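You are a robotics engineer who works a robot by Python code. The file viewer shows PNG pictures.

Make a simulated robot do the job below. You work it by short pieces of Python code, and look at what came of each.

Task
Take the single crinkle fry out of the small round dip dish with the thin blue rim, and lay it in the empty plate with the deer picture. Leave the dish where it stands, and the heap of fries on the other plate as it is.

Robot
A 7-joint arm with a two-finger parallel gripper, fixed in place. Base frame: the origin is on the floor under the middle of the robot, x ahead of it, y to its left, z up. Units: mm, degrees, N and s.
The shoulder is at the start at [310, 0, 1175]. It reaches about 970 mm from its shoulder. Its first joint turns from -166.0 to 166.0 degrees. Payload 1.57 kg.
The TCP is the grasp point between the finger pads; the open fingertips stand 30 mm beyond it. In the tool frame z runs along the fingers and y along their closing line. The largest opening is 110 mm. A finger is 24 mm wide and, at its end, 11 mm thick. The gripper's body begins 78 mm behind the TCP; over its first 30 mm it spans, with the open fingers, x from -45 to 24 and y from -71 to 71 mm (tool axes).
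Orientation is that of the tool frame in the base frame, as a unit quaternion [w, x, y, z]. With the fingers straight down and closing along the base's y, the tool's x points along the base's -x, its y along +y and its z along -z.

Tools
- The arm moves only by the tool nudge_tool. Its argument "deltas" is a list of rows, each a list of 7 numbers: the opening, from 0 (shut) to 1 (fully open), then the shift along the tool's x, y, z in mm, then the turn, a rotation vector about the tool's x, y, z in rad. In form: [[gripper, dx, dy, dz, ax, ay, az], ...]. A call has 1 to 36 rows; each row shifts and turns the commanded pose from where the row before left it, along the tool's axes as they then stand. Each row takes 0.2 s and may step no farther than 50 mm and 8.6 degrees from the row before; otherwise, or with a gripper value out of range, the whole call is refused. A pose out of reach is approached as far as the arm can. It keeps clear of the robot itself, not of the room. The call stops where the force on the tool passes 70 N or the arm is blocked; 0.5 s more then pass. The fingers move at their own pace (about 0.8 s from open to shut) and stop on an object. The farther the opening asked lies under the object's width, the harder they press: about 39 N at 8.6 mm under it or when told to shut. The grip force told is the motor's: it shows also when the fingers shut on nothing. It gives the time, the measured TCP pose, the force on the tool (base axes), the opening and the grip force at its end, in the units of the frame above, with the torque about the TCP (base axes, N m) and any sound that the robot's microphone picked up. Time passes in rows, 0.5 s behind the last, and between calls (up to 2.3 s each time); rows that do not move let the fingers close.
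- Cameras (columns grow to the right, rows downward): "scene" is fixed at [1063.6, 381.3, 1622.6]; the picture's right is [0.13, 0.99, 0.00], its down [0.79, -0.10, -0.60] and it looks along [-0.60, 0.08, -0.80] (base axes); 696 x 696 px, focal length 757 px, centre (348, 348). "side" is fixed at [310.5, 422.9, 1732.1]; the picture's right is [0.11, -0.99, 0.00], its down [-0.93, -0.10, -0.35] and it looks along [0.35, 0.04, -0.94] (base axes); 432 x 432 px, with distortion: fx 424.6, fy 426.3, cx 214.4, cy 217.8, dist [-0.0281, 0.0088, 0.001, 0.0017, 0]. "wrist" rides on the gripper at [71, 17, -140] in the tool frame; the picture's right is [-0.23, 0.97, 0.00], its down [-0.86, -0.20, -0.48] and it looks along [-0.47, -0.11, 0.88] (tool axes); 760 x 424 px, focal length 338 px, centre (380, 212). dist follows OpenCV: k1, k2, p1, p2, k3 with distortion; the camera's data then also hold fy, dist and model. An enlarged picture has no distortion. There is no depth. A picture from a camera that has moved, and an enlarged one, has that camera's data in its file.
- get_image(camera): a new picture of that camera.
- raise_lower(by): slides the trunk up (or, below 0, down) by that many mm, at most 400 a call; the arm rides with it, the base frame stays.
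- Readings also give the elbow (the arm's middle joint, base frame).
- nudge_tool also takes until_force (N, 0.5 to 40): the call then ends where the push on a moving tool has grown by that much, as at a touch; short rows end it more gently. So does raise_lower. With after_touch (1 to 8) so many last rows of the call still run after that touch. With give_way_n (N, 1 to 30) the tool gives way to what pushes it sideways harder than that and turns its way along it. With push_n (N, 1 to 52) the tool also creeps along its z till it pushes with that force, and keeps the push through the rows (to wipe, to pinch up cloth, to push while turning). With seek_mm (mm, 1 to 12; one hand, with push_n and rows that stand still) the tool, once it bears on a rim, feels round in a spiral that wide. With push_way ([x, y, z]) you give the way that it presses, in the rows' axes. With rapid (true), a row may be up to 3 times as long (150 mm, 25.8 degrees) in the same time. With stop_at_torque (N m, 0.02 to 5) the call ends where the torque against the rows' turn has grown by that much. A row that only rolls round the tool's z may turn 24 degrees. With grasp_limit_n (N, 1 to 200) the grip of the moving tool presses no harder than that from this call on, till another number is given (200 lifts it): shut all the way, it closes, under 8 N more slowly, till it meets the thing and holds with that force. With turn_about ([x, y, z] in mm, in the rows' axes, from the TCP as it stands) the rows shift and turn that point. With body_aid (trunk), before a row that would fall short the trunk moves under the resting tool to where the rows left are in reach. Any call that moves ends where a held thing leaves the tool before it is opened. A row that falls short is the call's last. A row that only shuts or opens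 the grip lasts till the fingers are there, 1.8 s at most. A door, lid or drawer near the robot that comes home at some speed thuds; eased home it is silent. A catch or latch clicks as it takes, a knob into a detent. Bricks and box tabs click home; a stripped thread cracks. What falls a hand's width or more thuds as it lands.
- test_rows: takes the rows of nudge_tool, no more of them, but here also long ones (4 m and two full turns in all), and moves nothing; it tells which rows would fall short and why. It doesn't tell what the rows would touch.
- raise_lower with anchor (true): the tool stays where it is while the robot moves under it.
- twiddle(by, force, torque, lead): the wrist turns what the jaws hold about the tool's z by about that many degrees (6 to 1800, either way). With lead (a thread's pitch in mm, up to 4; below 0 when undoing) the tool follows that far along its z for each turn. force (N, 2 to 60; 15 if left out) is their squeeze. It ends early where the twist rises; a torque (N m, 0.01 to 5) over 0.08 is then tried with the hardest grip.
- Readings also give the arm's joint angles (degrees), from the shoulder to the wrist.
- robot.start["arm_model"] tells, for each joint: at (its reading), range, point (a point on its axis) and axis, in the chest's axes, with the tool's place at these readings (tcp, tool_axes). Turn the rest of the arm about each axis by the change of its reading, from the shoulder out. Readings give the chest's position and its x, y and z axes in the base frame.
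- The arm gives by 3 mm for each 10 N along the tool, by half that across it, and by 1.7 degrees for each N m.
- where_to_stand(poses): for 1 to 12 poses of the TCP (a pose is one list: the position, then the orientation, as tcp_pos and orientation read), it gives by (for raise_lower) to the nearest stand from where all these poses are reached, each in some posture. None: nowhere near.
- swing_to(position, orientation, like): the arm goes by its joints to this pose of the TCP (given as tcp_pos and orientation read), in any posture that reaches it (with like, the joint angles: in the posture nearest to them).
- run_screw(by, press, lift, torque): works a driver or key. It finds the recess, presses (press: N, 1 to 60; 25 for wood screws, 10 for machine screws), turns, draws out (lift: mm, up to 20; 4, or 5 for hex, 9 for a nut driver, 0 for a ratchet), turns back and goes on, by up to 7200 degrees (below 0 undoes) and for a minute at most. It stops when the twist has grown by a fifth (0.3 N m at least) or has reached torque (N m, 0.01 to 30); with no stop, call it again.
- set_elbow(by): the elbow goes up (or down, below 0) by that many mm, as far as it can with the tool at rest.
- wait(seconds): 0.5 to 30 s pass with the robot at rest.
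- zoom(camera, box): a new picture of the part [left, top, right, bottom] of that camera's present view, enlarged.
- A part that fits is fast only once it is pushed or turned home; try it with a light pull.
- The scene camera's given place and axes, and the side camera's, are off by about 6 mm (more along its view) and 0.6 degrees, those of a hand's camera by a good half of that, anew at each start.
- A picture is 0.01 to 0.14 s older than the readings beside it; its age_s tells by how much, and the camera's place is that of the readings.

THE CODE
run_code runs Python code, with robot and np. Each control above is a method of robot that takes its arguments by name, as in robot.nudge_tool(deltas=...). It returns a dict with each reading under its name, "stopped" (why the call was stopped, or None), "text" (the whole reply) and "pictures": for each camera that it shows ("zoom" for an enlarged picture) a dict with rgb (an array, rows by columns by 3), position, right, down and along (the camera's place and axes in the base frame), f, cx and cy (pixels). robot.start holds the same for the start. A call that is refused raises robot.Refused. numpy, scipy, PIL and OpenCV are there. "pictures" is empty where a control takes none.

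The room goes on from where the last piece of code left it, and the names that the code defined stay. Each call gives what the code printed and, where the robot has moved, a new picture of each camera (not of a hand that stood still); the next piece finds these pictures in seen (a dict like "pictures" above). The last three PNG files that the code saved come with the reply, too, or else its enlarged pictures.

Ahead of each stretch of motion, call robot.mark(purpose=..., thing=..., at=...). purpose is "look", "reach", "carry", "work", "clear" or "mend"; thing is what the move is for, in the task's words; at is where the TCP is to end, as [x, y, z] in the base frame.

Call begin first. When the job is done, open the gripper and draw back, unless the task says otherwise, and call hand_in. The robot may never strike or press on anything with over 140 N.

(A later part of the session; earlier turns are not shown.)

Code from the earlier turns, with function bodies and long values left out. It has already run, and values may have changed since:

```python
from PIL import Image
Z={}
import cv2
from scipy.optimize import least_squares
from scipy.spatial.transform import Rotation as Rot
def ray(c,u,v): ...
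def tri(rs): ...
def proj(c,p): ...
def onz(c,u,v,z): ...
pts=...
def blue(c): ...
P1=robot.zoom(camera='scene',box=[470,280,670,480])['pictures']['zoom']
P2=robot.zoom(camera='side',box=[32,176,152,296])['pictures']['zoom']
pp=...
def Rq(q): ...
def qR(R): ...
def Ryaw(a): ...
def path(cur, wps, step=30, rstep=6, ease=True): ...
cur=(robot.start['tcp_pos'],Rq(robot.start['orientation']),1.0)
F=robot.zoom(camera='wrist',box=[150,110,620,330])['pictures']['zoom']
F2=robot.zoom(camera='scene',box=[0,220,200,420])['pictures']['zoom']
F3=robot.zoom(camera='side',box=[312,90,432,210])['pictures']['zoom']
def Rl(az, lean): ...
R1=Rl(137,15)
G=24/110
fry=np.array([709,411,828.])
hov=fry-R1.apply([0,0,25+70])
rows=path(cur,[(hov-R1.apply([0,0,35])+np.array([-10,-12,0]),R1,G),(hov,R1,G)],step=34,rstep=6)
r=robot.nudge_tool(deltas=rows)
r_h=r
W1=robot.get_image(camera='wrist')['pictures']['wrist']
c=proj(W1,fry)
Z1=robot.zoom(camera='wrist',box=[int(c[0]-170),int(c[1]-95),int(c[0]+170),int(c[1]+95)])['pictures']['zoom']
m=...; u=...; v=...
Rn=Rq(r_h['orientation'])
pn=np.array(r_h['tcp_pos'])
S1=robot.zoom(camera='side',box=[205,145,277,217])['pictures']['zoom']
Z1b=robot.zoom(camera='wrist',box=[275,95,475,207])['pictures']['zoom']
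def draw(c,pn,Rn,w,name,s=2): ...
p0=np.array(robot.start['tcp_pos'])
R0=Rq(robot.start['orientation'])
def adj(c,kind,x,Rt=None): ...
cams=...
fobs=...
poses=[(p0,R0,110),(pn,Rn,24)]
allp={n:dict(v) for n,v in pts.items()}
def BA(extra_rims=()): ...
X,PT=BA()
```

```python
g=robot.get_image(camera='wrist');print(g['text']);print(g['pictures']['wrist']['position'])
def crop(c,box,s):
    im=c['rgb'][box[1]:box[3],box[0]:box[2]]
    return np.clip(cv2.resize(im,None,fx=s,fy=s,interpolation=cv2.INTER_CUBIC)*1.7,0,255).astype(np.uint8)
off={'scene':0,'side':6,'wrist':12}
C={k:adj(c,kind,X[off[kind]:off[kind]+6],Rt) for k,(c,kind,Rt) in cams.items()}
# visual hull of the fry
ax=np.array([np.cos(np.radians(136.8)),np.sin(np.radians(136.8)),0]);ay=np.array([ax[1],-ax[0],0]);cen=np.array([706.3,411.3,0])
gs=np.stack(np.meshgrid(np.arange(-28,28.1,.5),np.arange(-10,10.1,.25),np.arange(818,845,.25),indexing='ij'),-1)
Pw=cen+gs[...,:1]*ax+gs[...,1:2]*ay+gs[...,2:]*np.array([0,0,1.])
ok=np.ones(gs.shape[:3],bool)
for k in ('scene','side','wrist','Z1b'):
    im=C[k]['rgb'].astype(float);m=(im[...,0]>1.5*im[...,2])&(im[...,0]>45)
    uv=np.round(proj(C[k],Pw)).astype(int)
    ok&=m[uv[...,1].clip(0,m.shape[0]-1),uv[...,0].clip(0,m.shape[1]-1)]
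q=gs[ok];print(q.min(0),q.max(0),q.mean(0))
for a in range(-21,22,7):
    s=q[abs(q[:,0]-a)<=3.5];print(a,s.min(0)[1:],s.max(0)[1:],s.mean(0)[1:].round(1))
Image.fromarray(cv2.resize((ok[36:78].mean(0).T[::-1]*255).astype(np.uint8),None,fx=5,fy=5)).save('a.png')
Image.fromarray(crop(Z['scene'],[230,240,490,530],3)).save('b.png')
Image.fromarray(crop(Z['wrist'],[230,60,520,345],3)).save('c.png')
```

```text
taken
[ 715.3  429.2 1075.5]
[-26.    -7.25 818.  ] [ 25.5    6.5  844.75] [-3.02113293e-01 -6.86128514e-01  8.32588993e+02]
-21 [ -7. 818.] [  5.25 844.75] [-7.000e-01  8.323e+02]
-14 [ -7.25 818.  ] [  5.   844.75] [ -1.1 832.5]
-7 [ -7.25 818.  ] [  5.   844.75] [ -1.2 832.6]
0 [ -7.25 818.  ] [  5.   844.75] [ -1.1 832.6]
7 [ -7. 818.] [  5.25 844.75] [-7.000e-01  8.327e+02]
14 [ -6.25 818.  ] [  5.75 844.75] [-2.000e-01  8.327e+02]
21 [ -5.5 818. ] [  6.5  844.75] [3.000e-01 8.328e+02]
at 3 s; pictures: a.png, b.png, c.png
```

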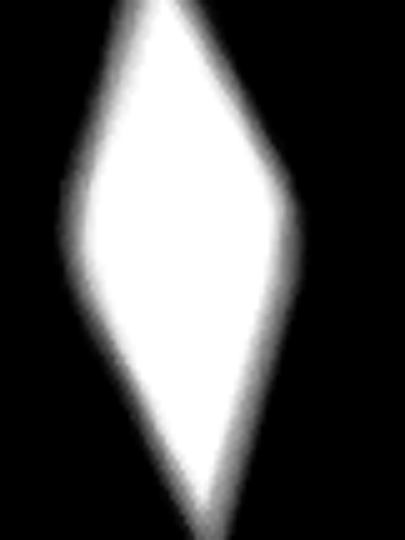

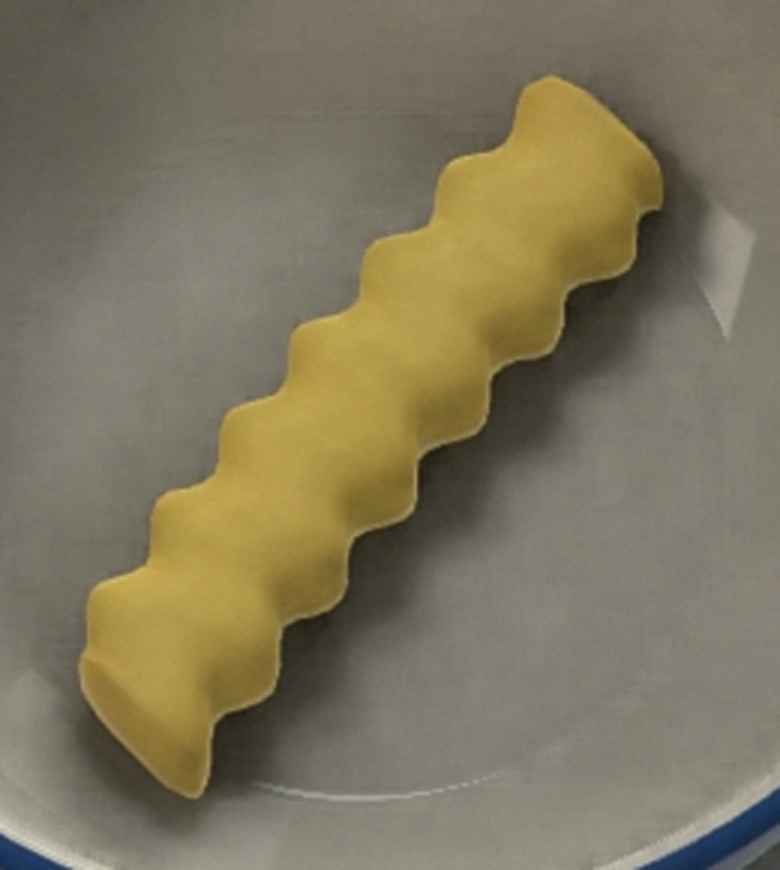

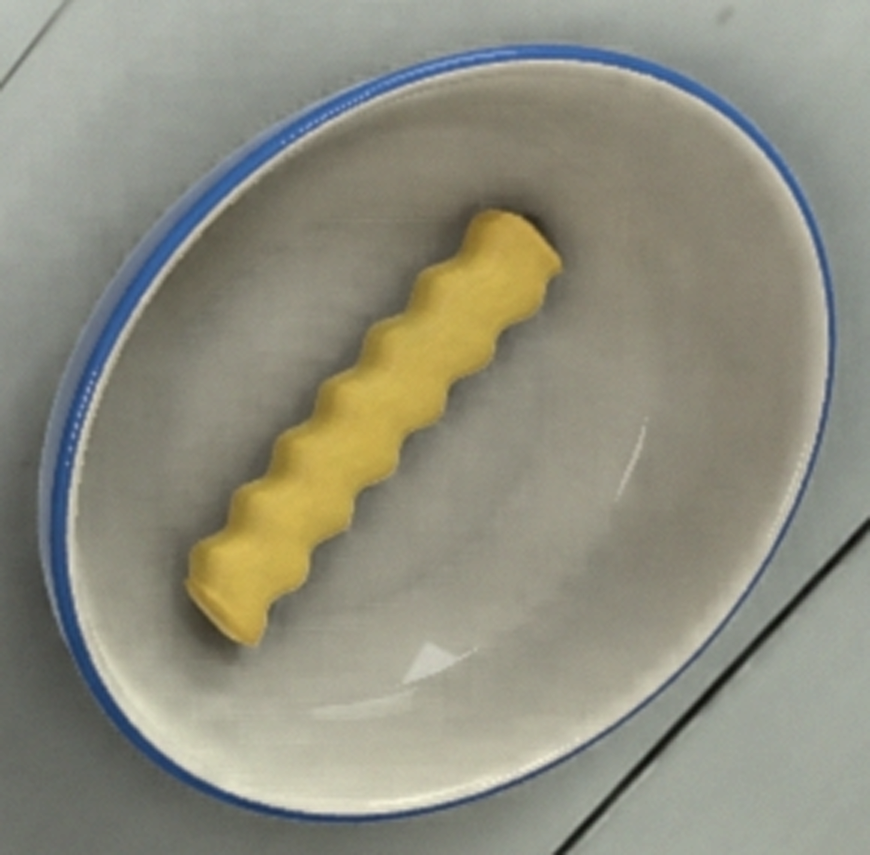

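```python
fry=np.array([706.3,411.3,832.6])-1.0*ay
R1=Rl(136.8,15)
G=21/110
tip=fry+3*ax+np.array([0,0,-2.0])
grasp=tip-R1.apply([0,0,30])
pre=grasp-R1.apply([0,0,8])
rows=path((pn,Rn,G),[(pre,R1,G)],step=16)
print(len(rows),grasp,pre)
robot.mark(purpose='reach',thing='single crinkle fry in the dip dish',at=[float(x) for x in grasp])
r=robot.nudge_tool(deltas=rows);print(r['text'])
r2=r;p2=np.array(r['tcp_pos']);R2m=Rq(r['orientation'])
Z2=robot.zoom(camera='wrist',box=[215,85,535,265])['pictures']['zoom']
S2=robot.zoom(camera='side',box=[202,156,274,228])['pictures']['zoom']
Image.fromarray(crop(Z2,[0,0,760,424],2)).save('a.png');Image.fromarray(crop(S2,[0,0,432,432],2)).save('b.png')
```

```text
6 [709.08867593 407.30945784 859.57777479] [710.59804365 405.89206722 867.3051814 ]
t: 4.9
tcp_pos: [710.6, 403.5, 867.6]
orientation: [-0.121, 0.363, 0.923, 0.05]
contact_force: [0.0, -0.1, -0.4]
torque: [0.01, 0.01, -0.02]
grip_width: 21.2
gripper_force: 0.1
joint angles: [1.6, 84.5, -94.7, 86.5, -83.1, 75.7, -53.8]
elbow: [689.1, 26.2, 1138.9]
joints allow a turn about the tool's z of: [230.0, -110.0]
trunk travel left (down, up): [-350.0, 260.0]
chest position: [312.0, 0.4, 1174.0]
chest axes: [[1.0, 0.0, -0.0007], [0.0, 1.0, -0.0007], [0.0007, 0.0007, 1.0]]
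at 5 s; pictures: scene, wrist, side, a.png, b.png
```

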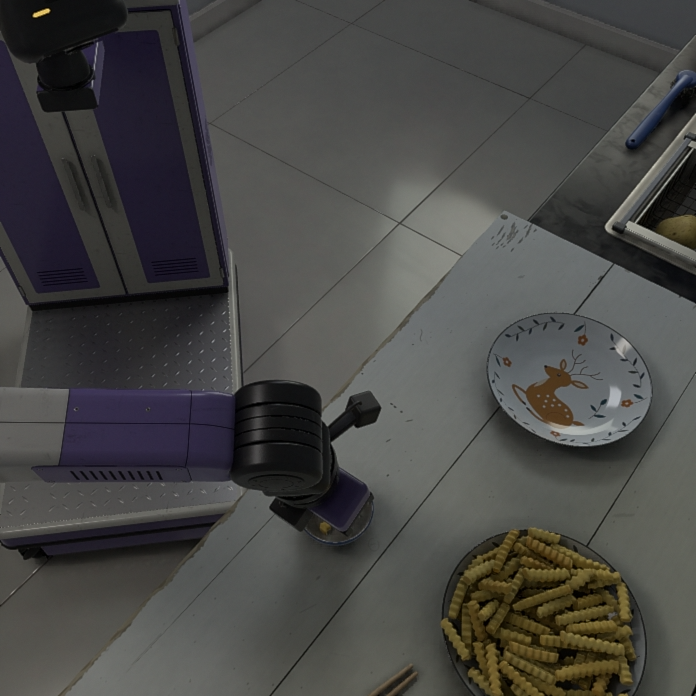

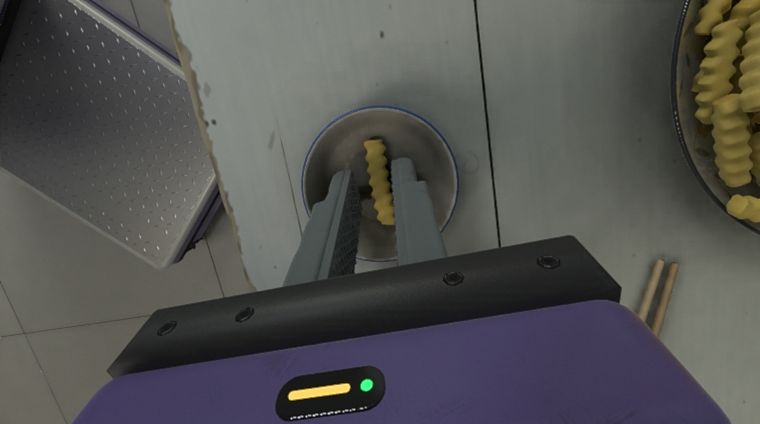

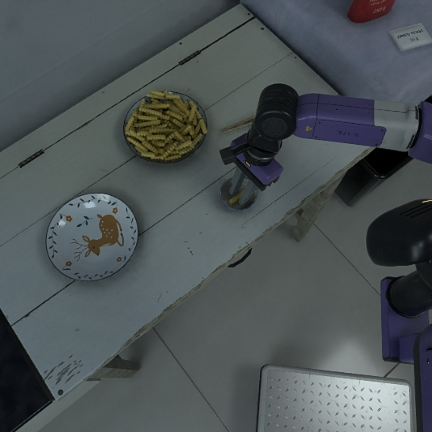

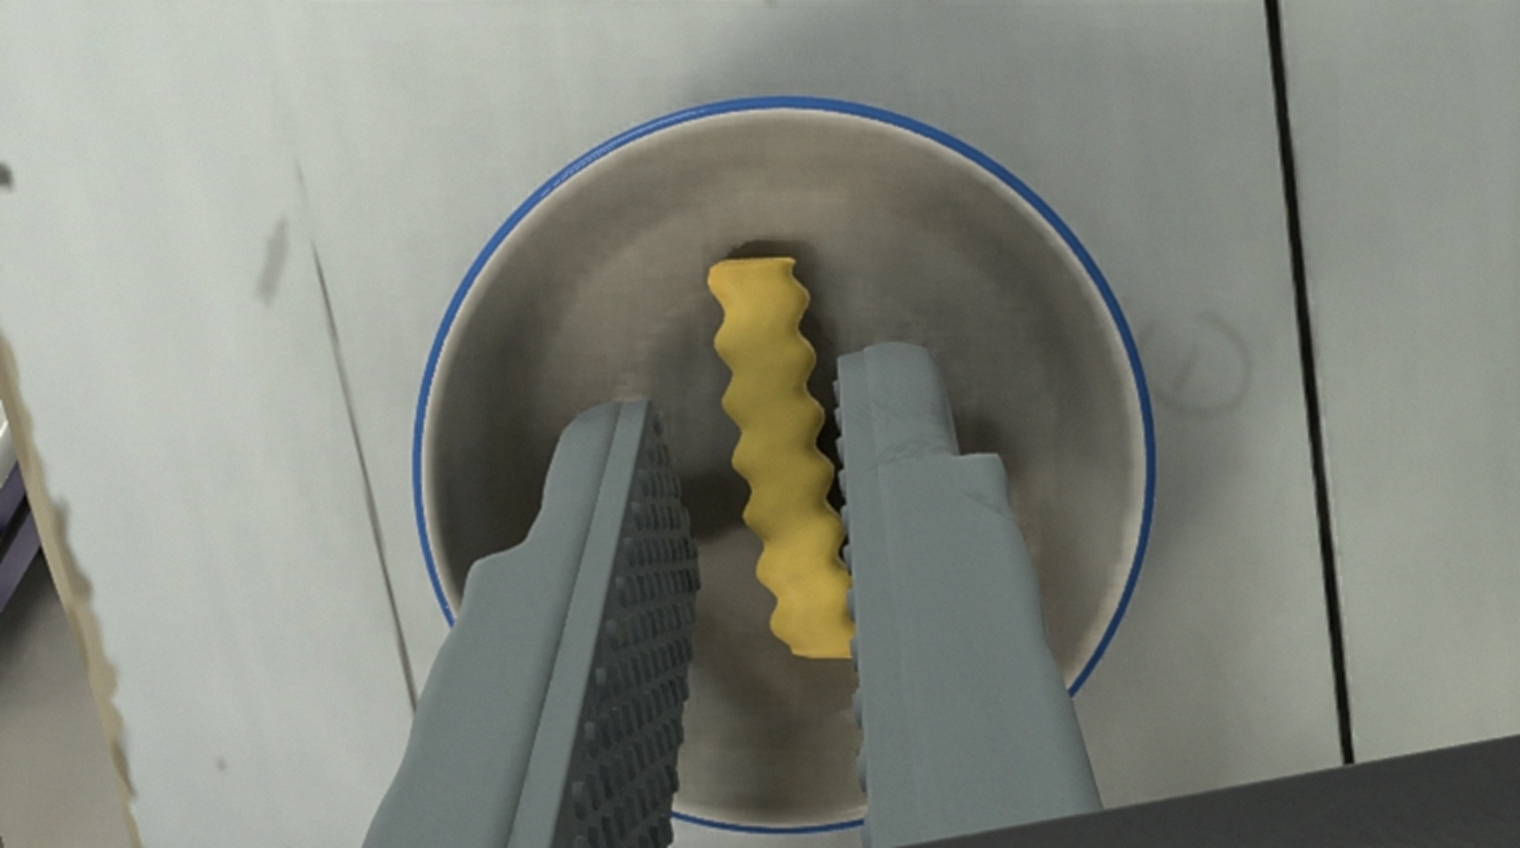

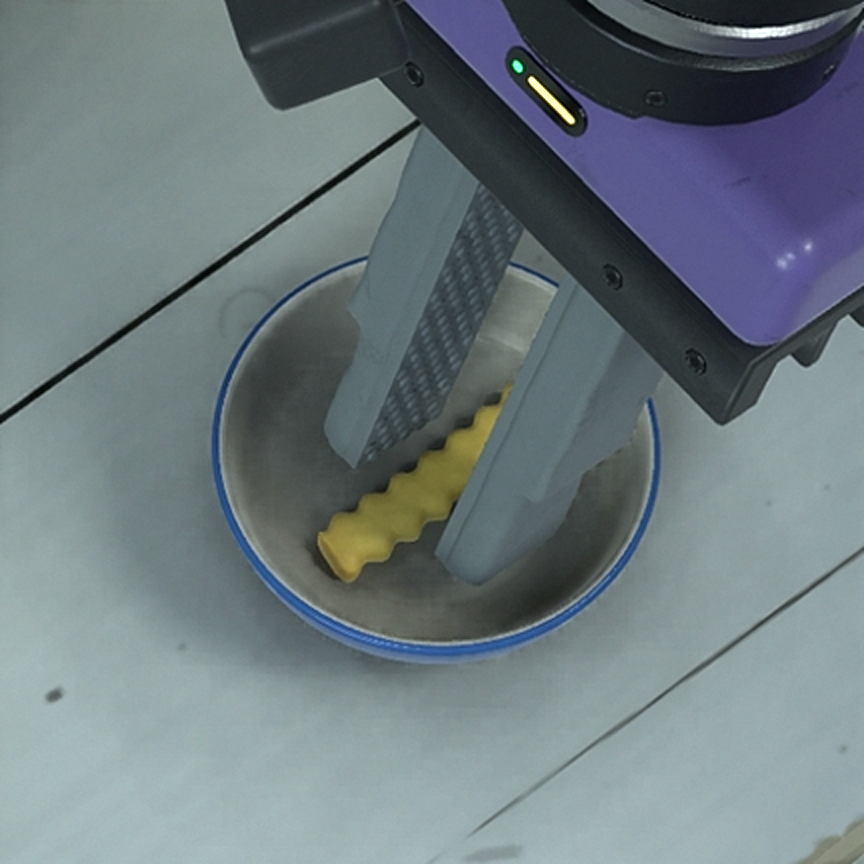

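```python
C2=adj(Z2,'wrist',X[12:18],R2m)
u,v=blue(Z2)
for z in (848,850.6,853):
    P=np.array([onz(C2,a,b,z) for a,b in zip(u[::3],v[::3])])
    print(z,least_squares(lambda x:np.hypot(P[:,0]-x[0],P[:,1]-x[1])-x[2],[P[:,0].mean(),P[:,1].mean(),40],loss='soft_l1').x.round(2))
im=Z2['rgb'].astype(float);m=(im[...,0]>1.8*im[...,2])&(im[...,0]>55)
v,u=np.nonzero(m)
P=np.array([onz(C2,a,b,832.6) for a,b in zip(u,v)]);T=R2m.inv().apply(P-p2)
print(T.min(0),T.max(0))
for a in (-21,-14,-7,0,7,14):
    s=T[abs(T[:,0]-a)<3.6];print(a,s[:,1].min().round(1),s[:,1].max().round(1),s.mean(0).round(1))
CS=adj(S2,'side',X[6:12])
for uv,uv2 in (((178,233),(419,179)),((218,277),(324,200))):
    q=tri([ray(CS,*uv),ray(C2,*uv2)]);print(q,R2m.inv().apply(q[0]-p2))
print(tri([ray(CS,168,279),ray(C2,377,131)]))
```

```text
848 [707.05 410.11  41.9 ]
850.6 [706.94 410.56  41.29]
853 [706.83 410.98  40.73]
[-27.04998812  -4.46651662  28.99433626] [22.72457723  8.99850654 42.3454834 ]
-21 -4.3 6.7 [-20.9   1.2  30.6]
-14 -4.5 6.9 [-14.    1.4  32.5]
-7 -4.4 7.5 [-7.   1.3 34.4]
0 -4.3 7.7 [-0.   1.5 36.2]
7 -3.7 8.3 [ 7.   2.1 38.1]
14 -3.1 9.0 [14.   2.8 40. ]
(array([704.5, 425.3, 841.6]), [0.1, 0.1]) [11.90197055 11.67715287 30.17345187]
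(array([688.9, 408.4, 839.8]), [0.2, 0.2]) [ 11.3599567  -11.32973725  31.78566403]
(array([689.9, 427.6, 830.2]), [0.3, 0.3])
at 5 s; pictures: none, as the robot has not moved
```

```python
rows=[[G,0,1.4,3],[G,0,.3,2],[G,0,0,1.4],[G,0,0,1],[G,0,0,.7],[G,0,0,.6]]
r=robot.nudge_tool(deltas=rows,until_force=2);print(r['text'],r['stopped'])
r3=r
if r['stopped'] is None and r['contact_force'][2]<1.5:
    r=robot.nudge_tool(deltas=[[0,0,0,0,0,0,0]],grasp_limit_n=4);print(r['text'])
Z3=robot.zoom(camera='wrist',box=[215,85,535,265])['pictures']['zoom']
S3=robot.zoom(camera='side',box=[202,156,274,228])['pictures']['zoom']
Image.fromarray(crop(Z3,[0,0,760,424],2)).save('a.png');Image.fromarray(crop(S3,[0,0,432,432],2)).save('b.png')
```

```text
Traceback (most recent call last):
  File "code12", line 2, in <module>
    r=robot.nudge_tool(deltas=rows,until_force=2);print(r['text'],r['stopped'])
Refused: a row must be a list of 7 entries
at 5 s; pictures: none, as the robot has not moved
```

```python
rows=[a+[0,0,0] for a in rows]
r=robot.nudge_tool(deltas=rows,until_force=2);print(r['text'],r['stopped'])
r3=r
if r['stopped'] is None and r['contact_force'][2]<1.5:
    r=robot.nudge_tool(deltas=[[0,0,0,0,0,0,0]],grasp_limit_n=4);print(r['text'])
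Z3=robot.zoom(camera='wrist',box=[215,85,535,265])['pictures']['zoom']
S3=robot.zoom(camera='side',box=[202,156,274,228])['pictures']['zoom']
Image.fromarray(crop(Z3,[0,0,760,424],2)).save('a.png');Image.fromarray(crop(S3,[0,0,432,432],2)).save('b.png')
```

```text
t: 6.6
tcp_pos: [712.2, 406.3, 860.6]
orientation: [-0.121, 0.363, 0.923, 0.05]
contact_force: [0.1, -0.1, -0.7]
torque: [0.0, 0.01, 0.03]
grip_width: 21.2
gripper_force: 0.1
joint angles: [1.1, 84.1, -95.0, 85.7, -83.4, 75.4, -54.1]
elbow: [688.3, 31.8, 1131.4]
joints allow a turn about the tool's z of: [230.0, -110.0]
trunk travel left (down, up): [-350.0, 260.0]
chest position: [312.0, 0.4, 1173.9]
chest axes: [[1.0, 0.0, -0.0007], [0.0, 1.0, -0.0007], [0.0007, 0.0007, 1.0]]
stopped in row 6: the force on the tool changed by as much as was asked; the commanded pose now lies on the row's line, as far along as the tool got stopped in row 6: the force on the tool changed by as much as was asked; the commanded pose now lies on the row's line, as far along as the tool got
at 7 s; pictures: scene, wrist, side, a.png, b.png
```

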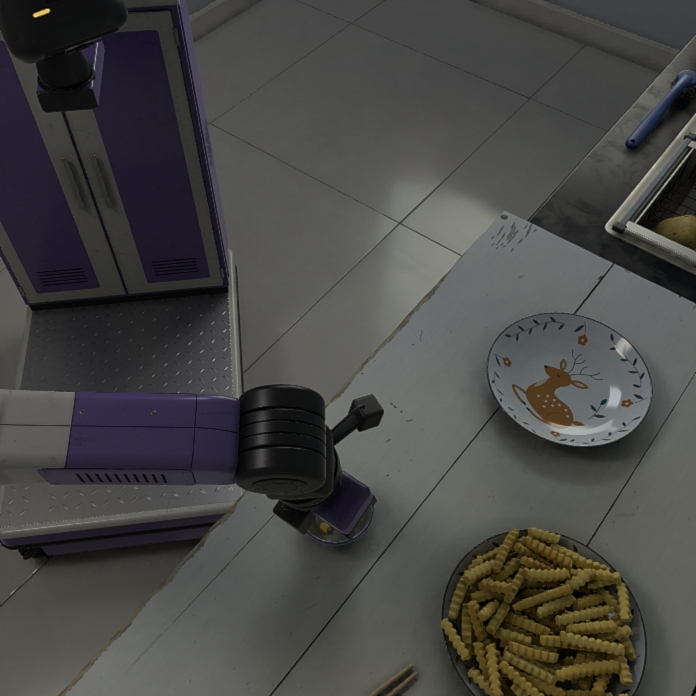

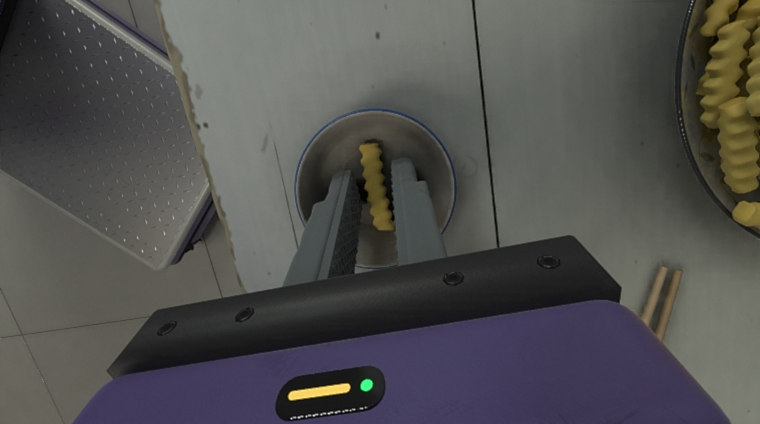

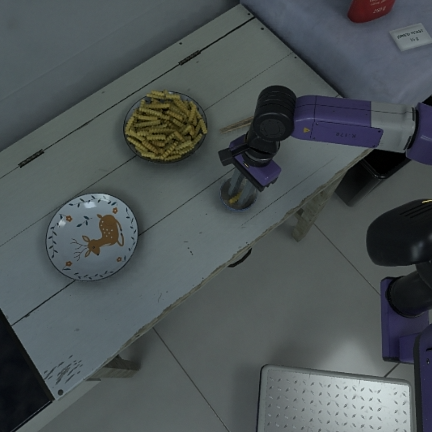

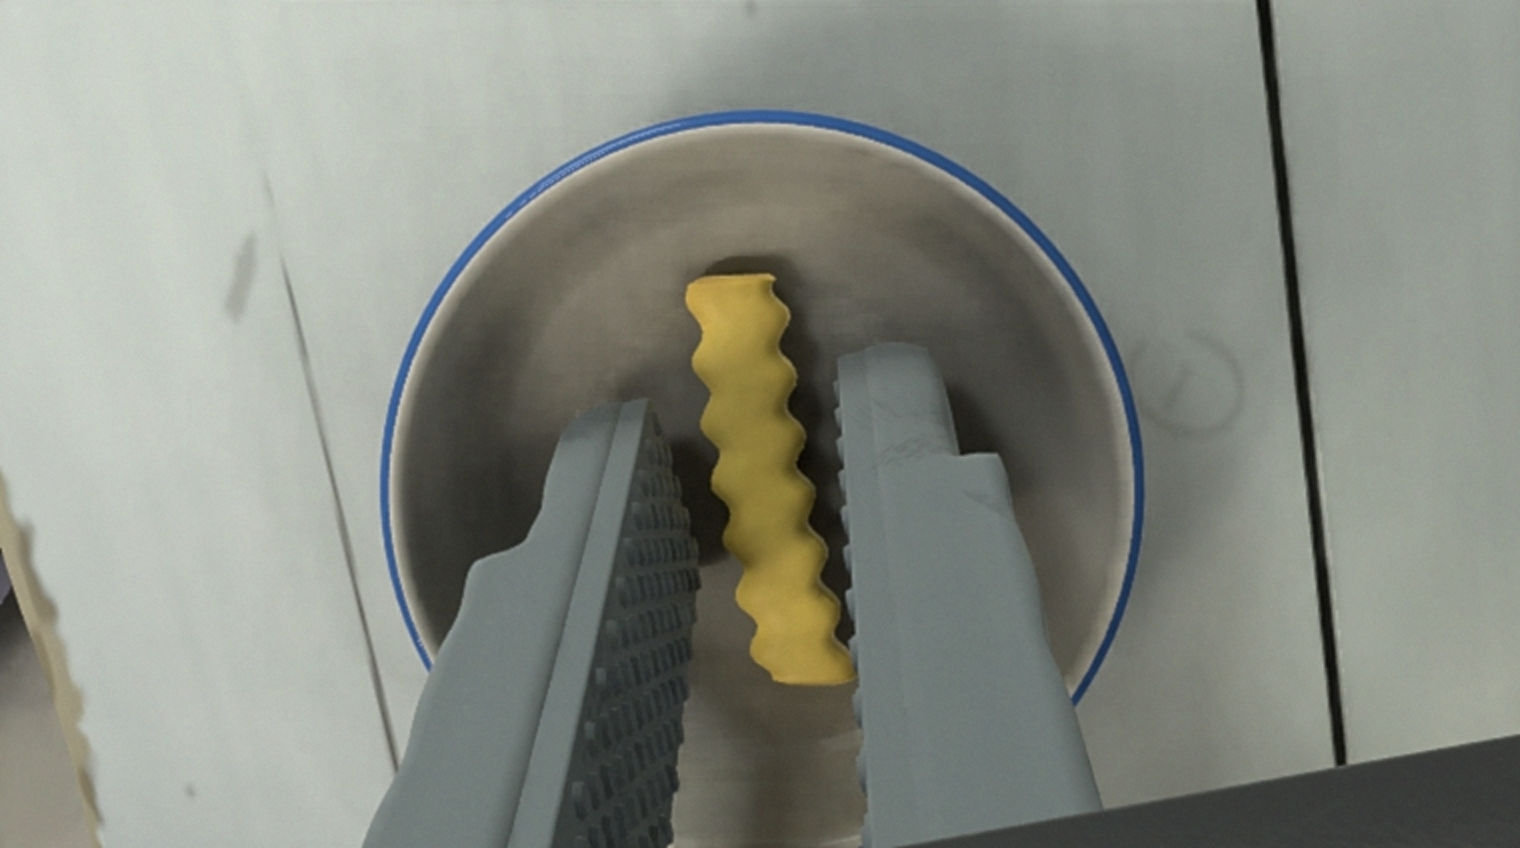

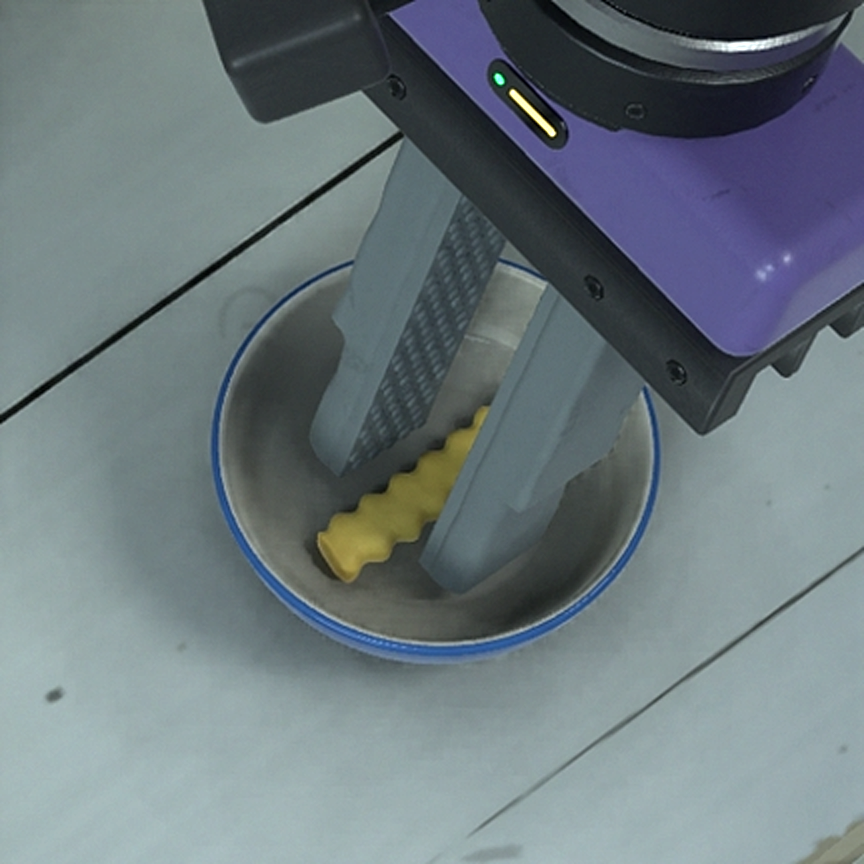

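```python
r=robot.nudge_tool(deltas=[[0,0,0,0,0,0,0]],grasp_limit_n=4);print(r['text'])
r4=r
Z4=robot.zoom(camera='wrist',box=[215,85,535,265])['pictures']['zoom']
S4=robot.zoom(camera='side',box=[202,156,274,228])['pictures']['zoom']
Image.fromarray(crop(Z4,[0,0,760,424],2)).save('a.png');Image.fromarray(crop(S4,[0,0,432,432],2)).save('b.png')
```

```text
t: 7.9
tcp_pos: [710.7, 409.0, 860.4]
orientation: [-0.122, 0.367, 0.921, 0.048]
contact_force: [-0.3, -0.2, 0.5]
mean force: [-0.22, 0.21, 0.19]
torque: [-0.01, 0.07, -0.04]
grip_width: 9.3
gripper_force: 12.7
joint angles: [1.1, 84.0, -95.0, 85.7, -83.4, 75.3, -53.5]
elbow: [690.2, 32.8, 1128.2]
joints allow a turn about the tool's z of: [230.0, -110.0]
trunk travel left (down, up): [-350.0, 260.0]
chest position: [311.9, 0.3, 1174.0]
chest axes: [[1.0, 0.0, -0.0007], [0.0, 1.0, -0.0006], [0.0007, 0.0006, 1.0]]
at 8 s; pictures: scene, wrist, side, a.png, b.png
```

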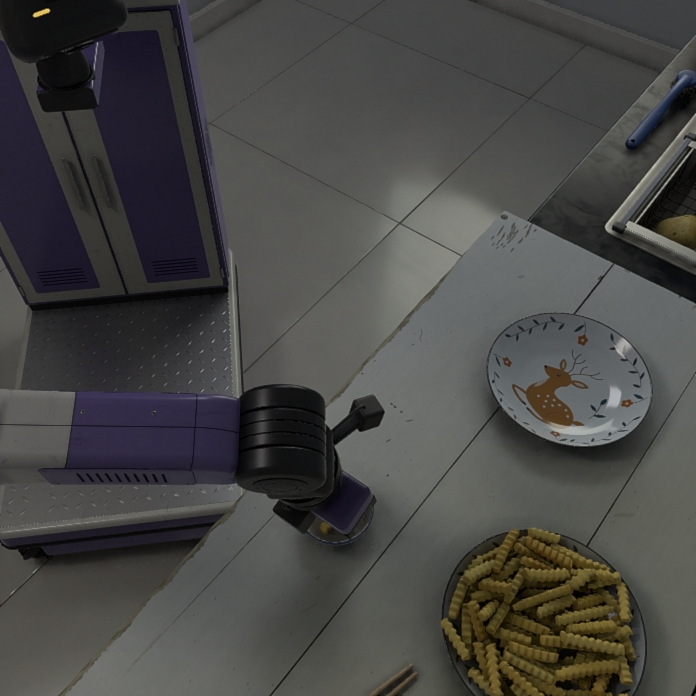

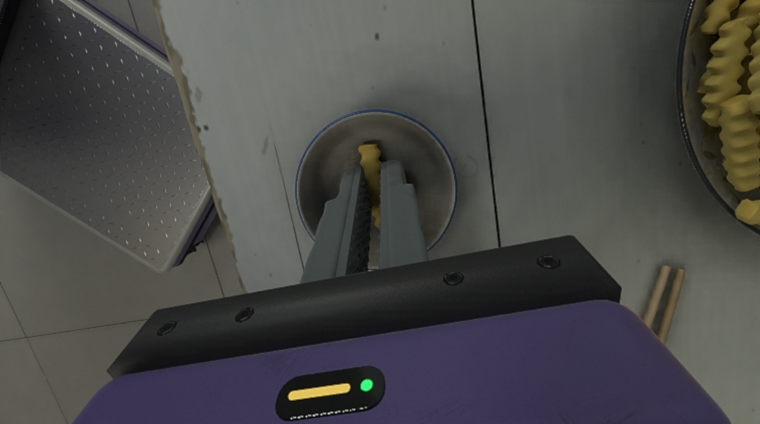

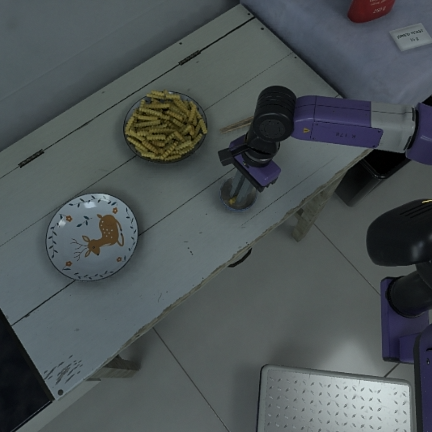

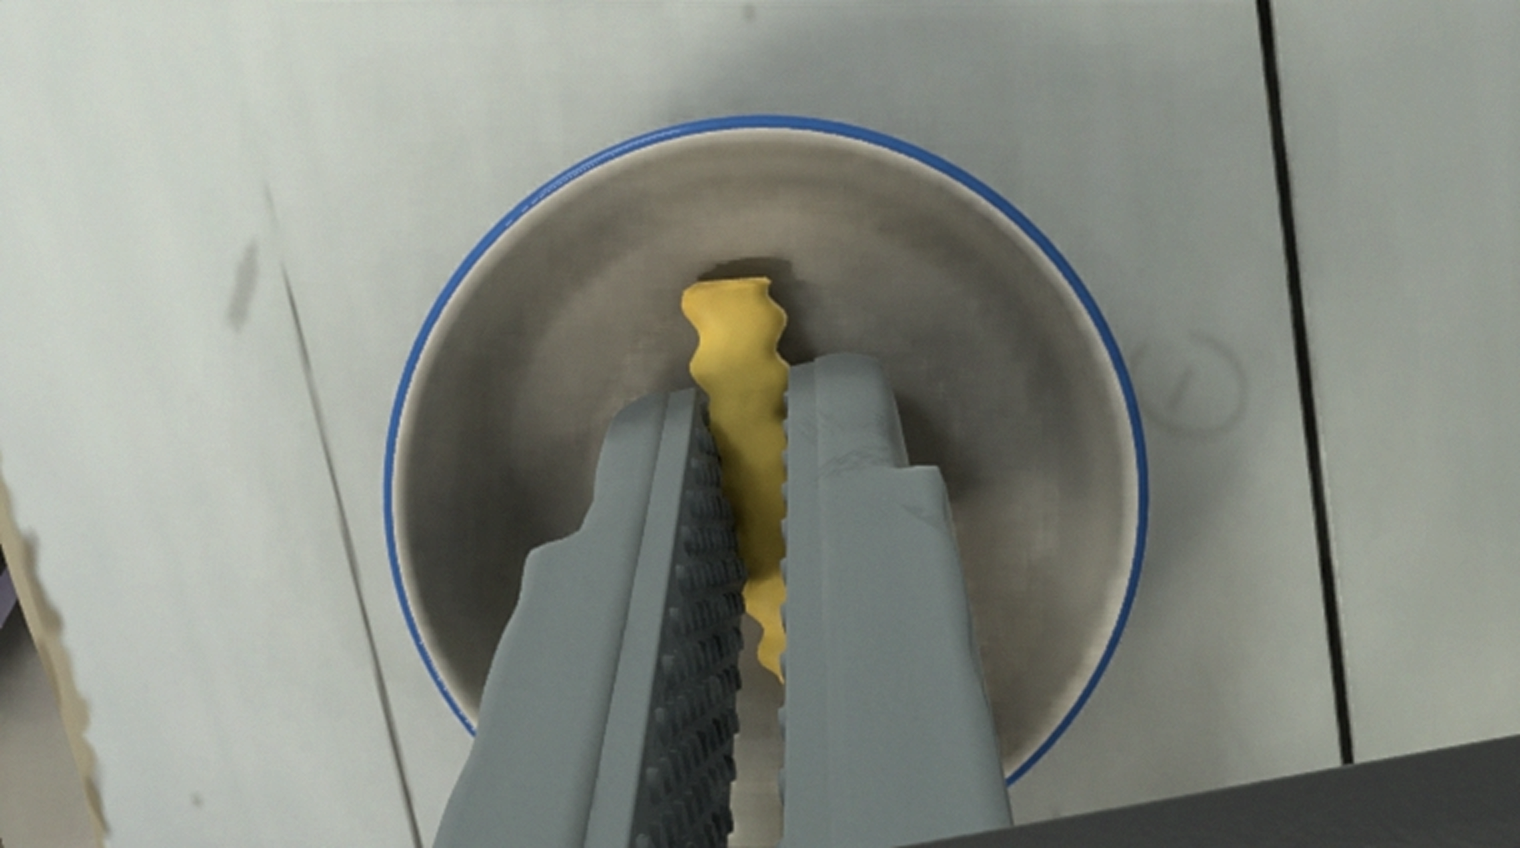

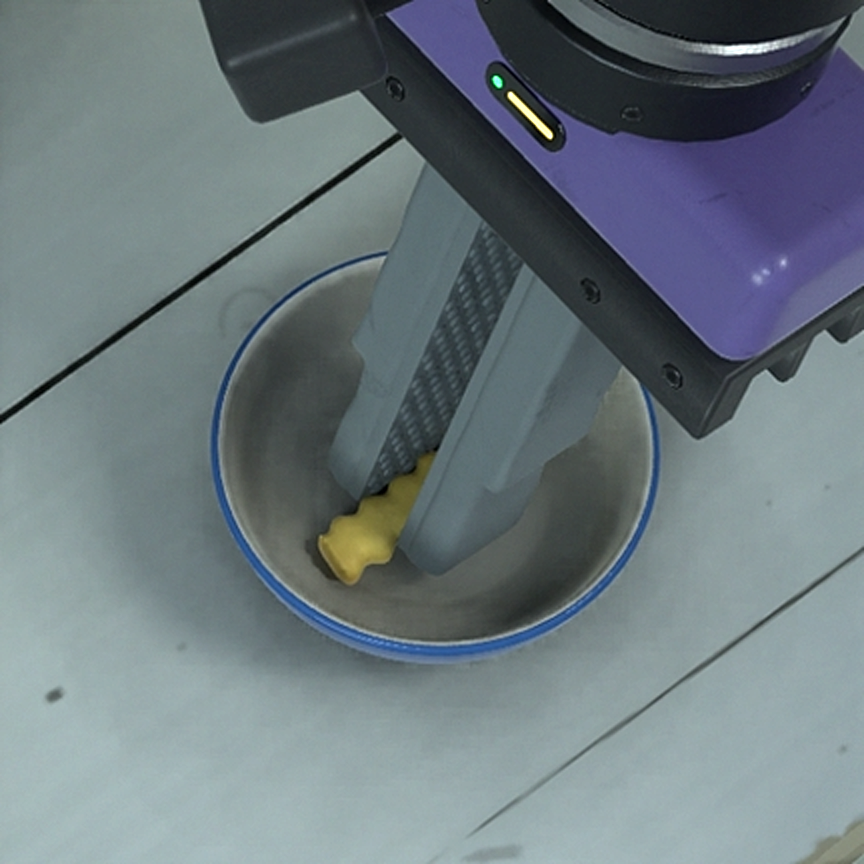

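```python
p4=(np.array(r3['tcp_pos'])+np.array(r4['tcp_pos']))/2;R4=Rl(136.7,15)
R5=Rl(88,15)
place=np.array([566,710,831.5])-R5.apply([0,0,30])
pre5=place+[0,0,11]
def mid(t,h): return (p4+(place-p4)*t+np.array([0,0,h]),Rl(136.7+(88-136.7)*t,15),0)
wps=[mid(0,40),mid(.04,58),mid(.15,70),mid(.5,72),mid(.82,56),mid(.96,32),(pre5,R5,0)]
rows=path((p4,R4,0),wps,step=22,rstep=5)
t=robot.test_rows(deltas=rows+[[0,*R5.inv().apply([0,0,-14]),0,0,0]])['text'];print(len(rows),place,t)
if t.startswith('every row'):
    robot.mark(purpose='carry',thing='single crinkle fry to the plate with the deer picture',at=[float(x) for x in place])
    r=robot.nudge_tool(deltas=rows);print(r['text'])
    r5=r
    Z5=robot.zoom(camera='wrist',box=[165,55,585,290])['pictures']['zoom']
    S5=robot.zoom(camera='side',box=[32,176,152,296])['pictures']['zoom']
    Q5=robot.zoom(camera='scene',box=[470,280,670,480])['pictures']['zoom']
```

```text
21 [565.72902037 702.24015861 860.47777479] every row is in reach
t: 12.9
tcp_pos: [564.3, 701.5, 873.0]
orientation: [-0.092, 0.711, 0.69, 0.096]
contact_force: [0.3, -0.6, 0.0]
torque: [0.01, 0.0, 0.0]
grip_width: 9.3
gripper_force: 13.2
joint angles: [-45.2, 83.2, -88.0, 49.2, -98.3, 71.8, 6.6]
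elbow: [547.3, 295.2, 1130.4]
joints allow a turn about the tool's z of: [170.0, -100.0]
trunk travel left (down, up): [-350.0, 260.0]
chest position: [310.5, 2.0, 1172.7]
chest axes: [[1.0, 0.0001, -0.0006], [-0.0001, 1.0, -0.0014], [0.0006, 0.0014, 1.0]]
at 13 s; pictures: scene, wrist, side, 096_zoom.png, 097_zoom.png, 098_zoom.png
```

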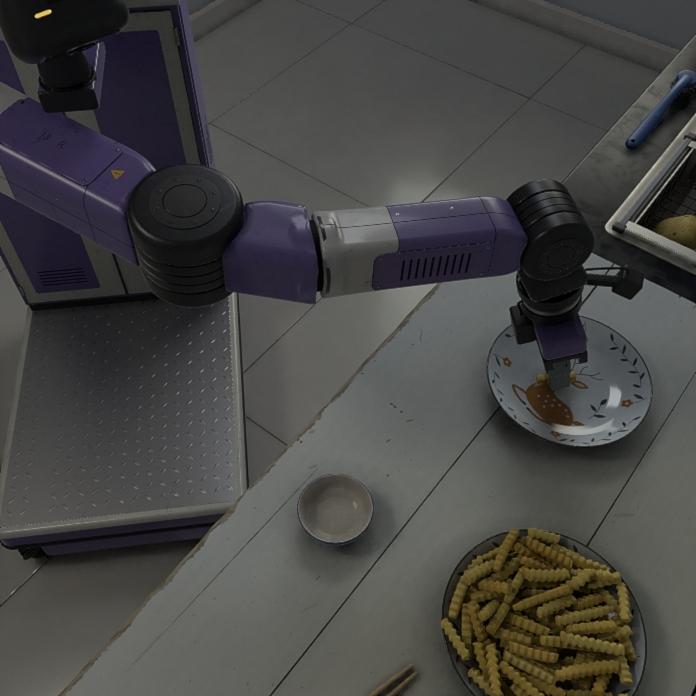

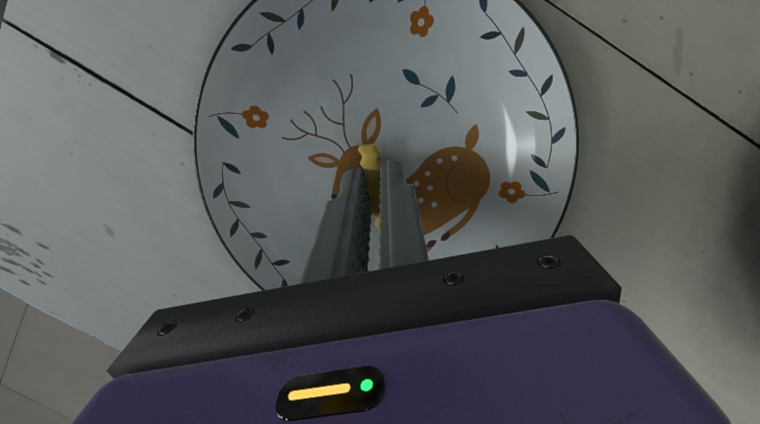

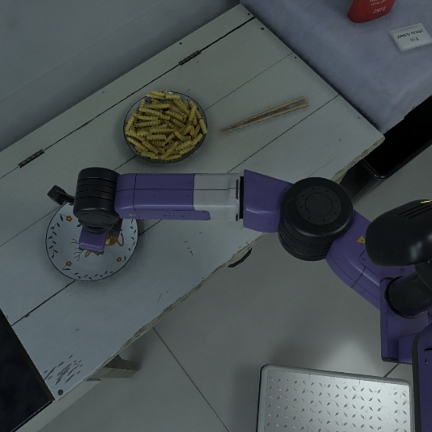

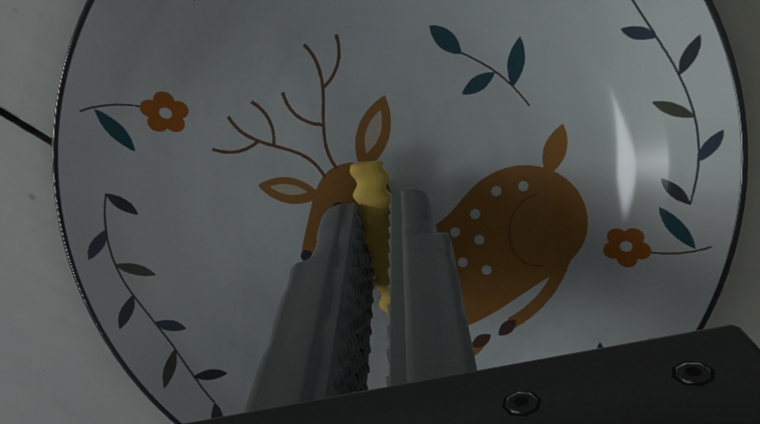

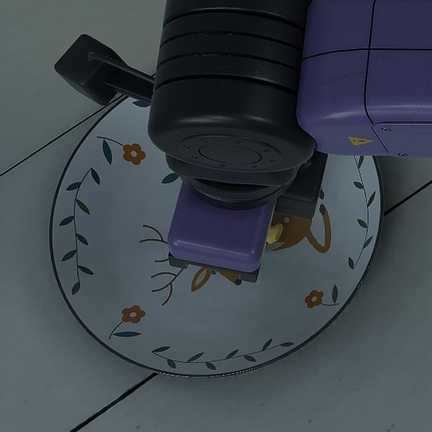

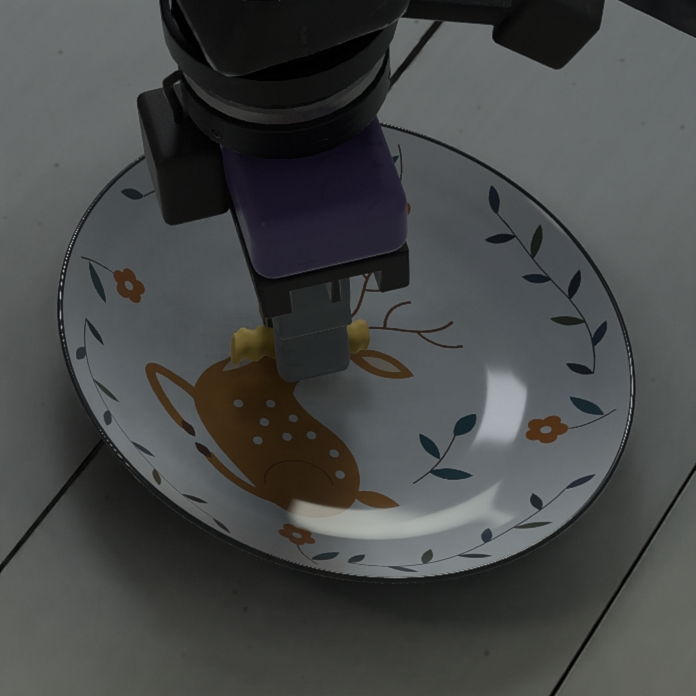

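```python
R5m=Rq(r5['orientation']);C5=adj(Z5,'wrist',X[12:18],R5m)
for n,uv in {'ear':(386,96),'nose':(305,256),'twig':(529,105),'fl1':(165,112),'fl4':(626,246)}.items():
    print(n,tri([ray(C5,*uv),ray(C['P1'],*pp[n][0]),ray(C['P2'],*pp[n][1])]))
rows=[[0,*map(float,R5.inv().apply([0,0,-d])),0,0,0] for d in [3.5,3,2,1.3]+[.8]*9]
r=robot.nudge_tool(deltas=rows,until_force=1.5);print(r['text'])
r6=r
Z6=robot.zoom(camera='wrist',box=[215,85,535,265])['pictures']['zoom']
Q6=robot.zoom(camera='scene',box=[500,320,616,436])['pictures']['zoom']
```

```text
ear (array([575. , 749.6, 829.9]), [1.3, 1.0, 0.4])
nose (array([534.9, 705.4, 828.4]), [1.3, 1.2, 0.5])
twig (array([618.6, 735.6, 829.4]), [1.1, 0.7, 0.4])
fl1 (array([506. , 761.7, 837.8]), [1.6, 1.4, 0.6])
fl4 (array([638.7, 685. , 837. ]), [1.4, 1.0, 1.1])
t: 15.0
tcp_pos: [565.1, 701.1, 859.1]
orientation: [-0.092, 0.711, 0.69, 0.096]
contact_force: [0.7, 0.2, 0.4]
torque: [-0.02, 0.02, 0.02]
grip_width: 9.3
gripper_force: 13.2
joint angles: [-45.6, 82.3, -88.3, 48.3, -98.6, 70.8, 6.1]
elbow: [550.5, 296.8, 1124.1]
joints allow a turn about the tool's z of: [170.0, -170.0]
trunk travel left (down, up): [-349.0, 261.0]
chest position: [310.5, 2.0, 1172.7]
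chest axes: [[1.0, 0.0, -0.0005], [0.0, 1.0, -0.0013], [0.0005, 0.0013, 1.0]]
stopped in row 8: the force on the tool changed by as much as was asked; the commanded pose now lies on the row's line, as far along as the tool got
at 15 s; pictures: scene, wrist, side, 101_zoom.png, 102_zoom.png
```

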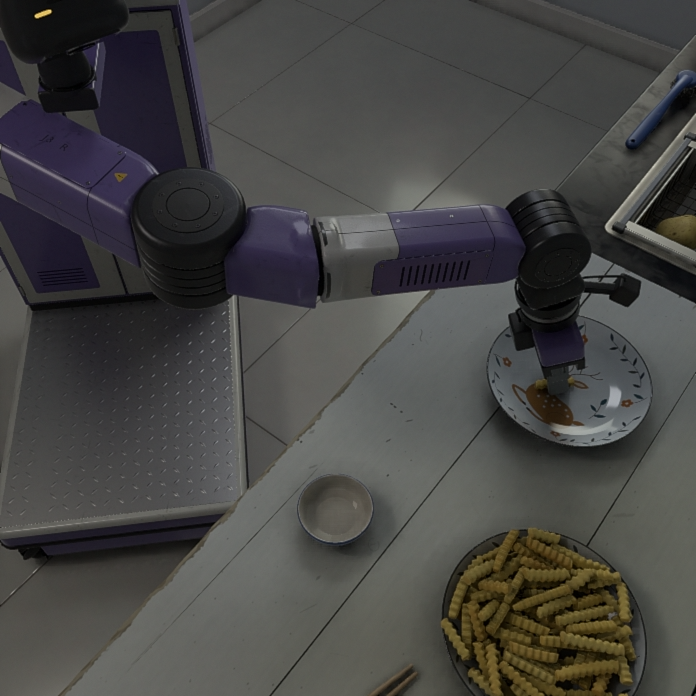

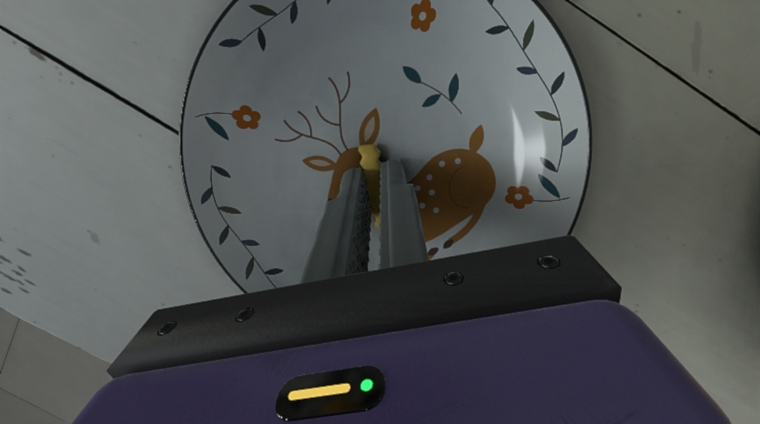

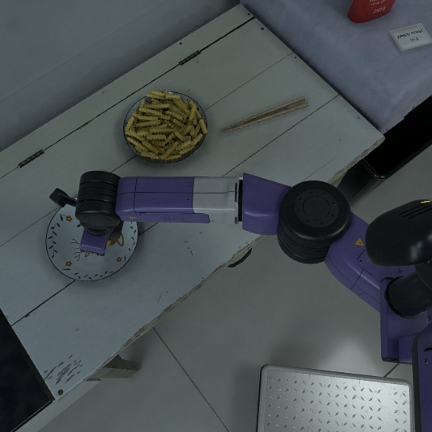

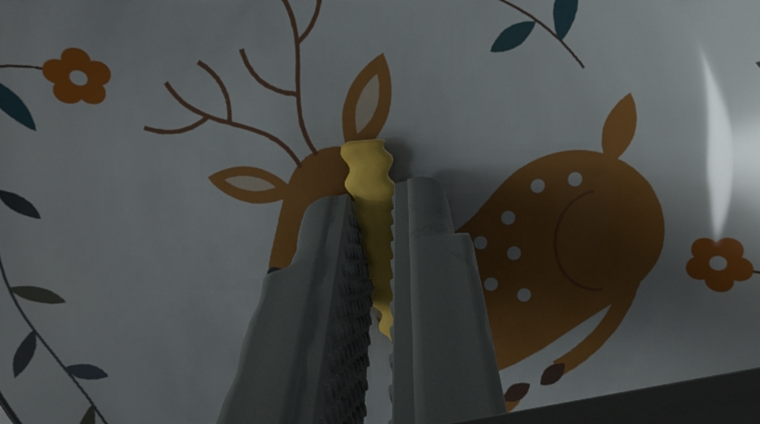

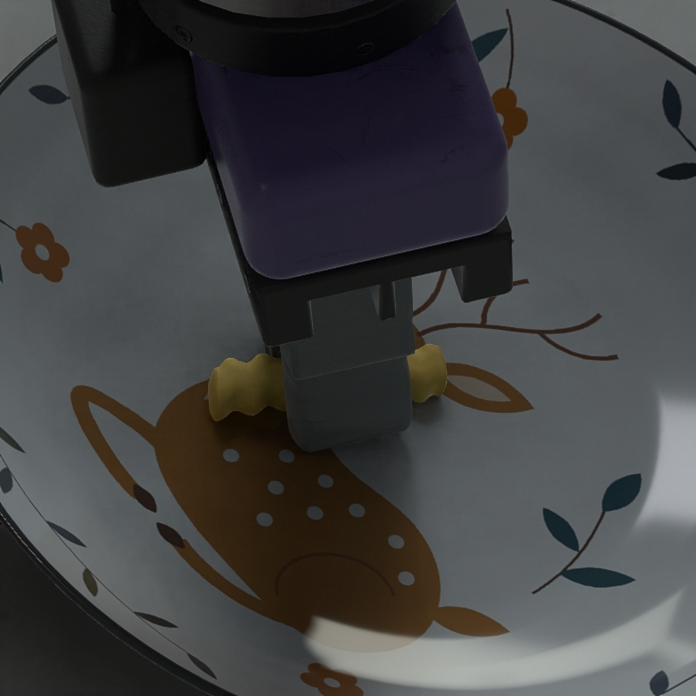

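```python
p6=np.array(r6['tcp_pos'])
end=p6-R5.apply([0,0,150])
rows=path((p6,R5,.2),[(p6-R5.apply([0,0,30]),R5,.2),(end,R5,1.0)],step=26)
t=robot.test_rows(deltas=rows)['text'];print(t)
robot.mark(purpose='clear',thing='single crinkle fry in the plate with the deer picture',at=[float(x) for x in end])
r=robot.nudge_tool(deltas=[[.2,0,0,0,0,0,0]]+rows);print(r['text'])
a=robot.zoom(camera='wrist',box=[215,20,535,200])
b=robot.zoom(camera='scene',box=[470,280,670,480])
c=robot.zoom(camera='scene',box=[277,451,393,567])
```

```text
every row is in reach
t: 17.5
tcp_pos: [563.1, 662.1, 1004.5]
orientation: [-0.091, 0.712, 0.689, 0.096]
contact_force: [1.4, 0.4, 0.7]
torque: [-0.01, 0.02, 0.02]
grip_width: 109.8
gripper_force: 0.1
joint angles: [-39.2, 85.2, -69.3, 64.0, -107.2, 91.4, 11.6]
elbow: [585.1, 267.9, 1154.5]
joints allow a turn about the tool's z of: [180.0, -10.0]
trunk travel left (down, up): [-349.0, 261.0]
chest position: [310.6, 1.9, 1172.5]
chest axes: [[1.0, 0.0, -0.0006], [0.0, 1.0, -0.0013], [0.0006, 0.0013, 1.0]]
at 17 s; pictures: scene, wrist, side, 106_zoom.png, 107_zoom.png, 108_zoom.png
```

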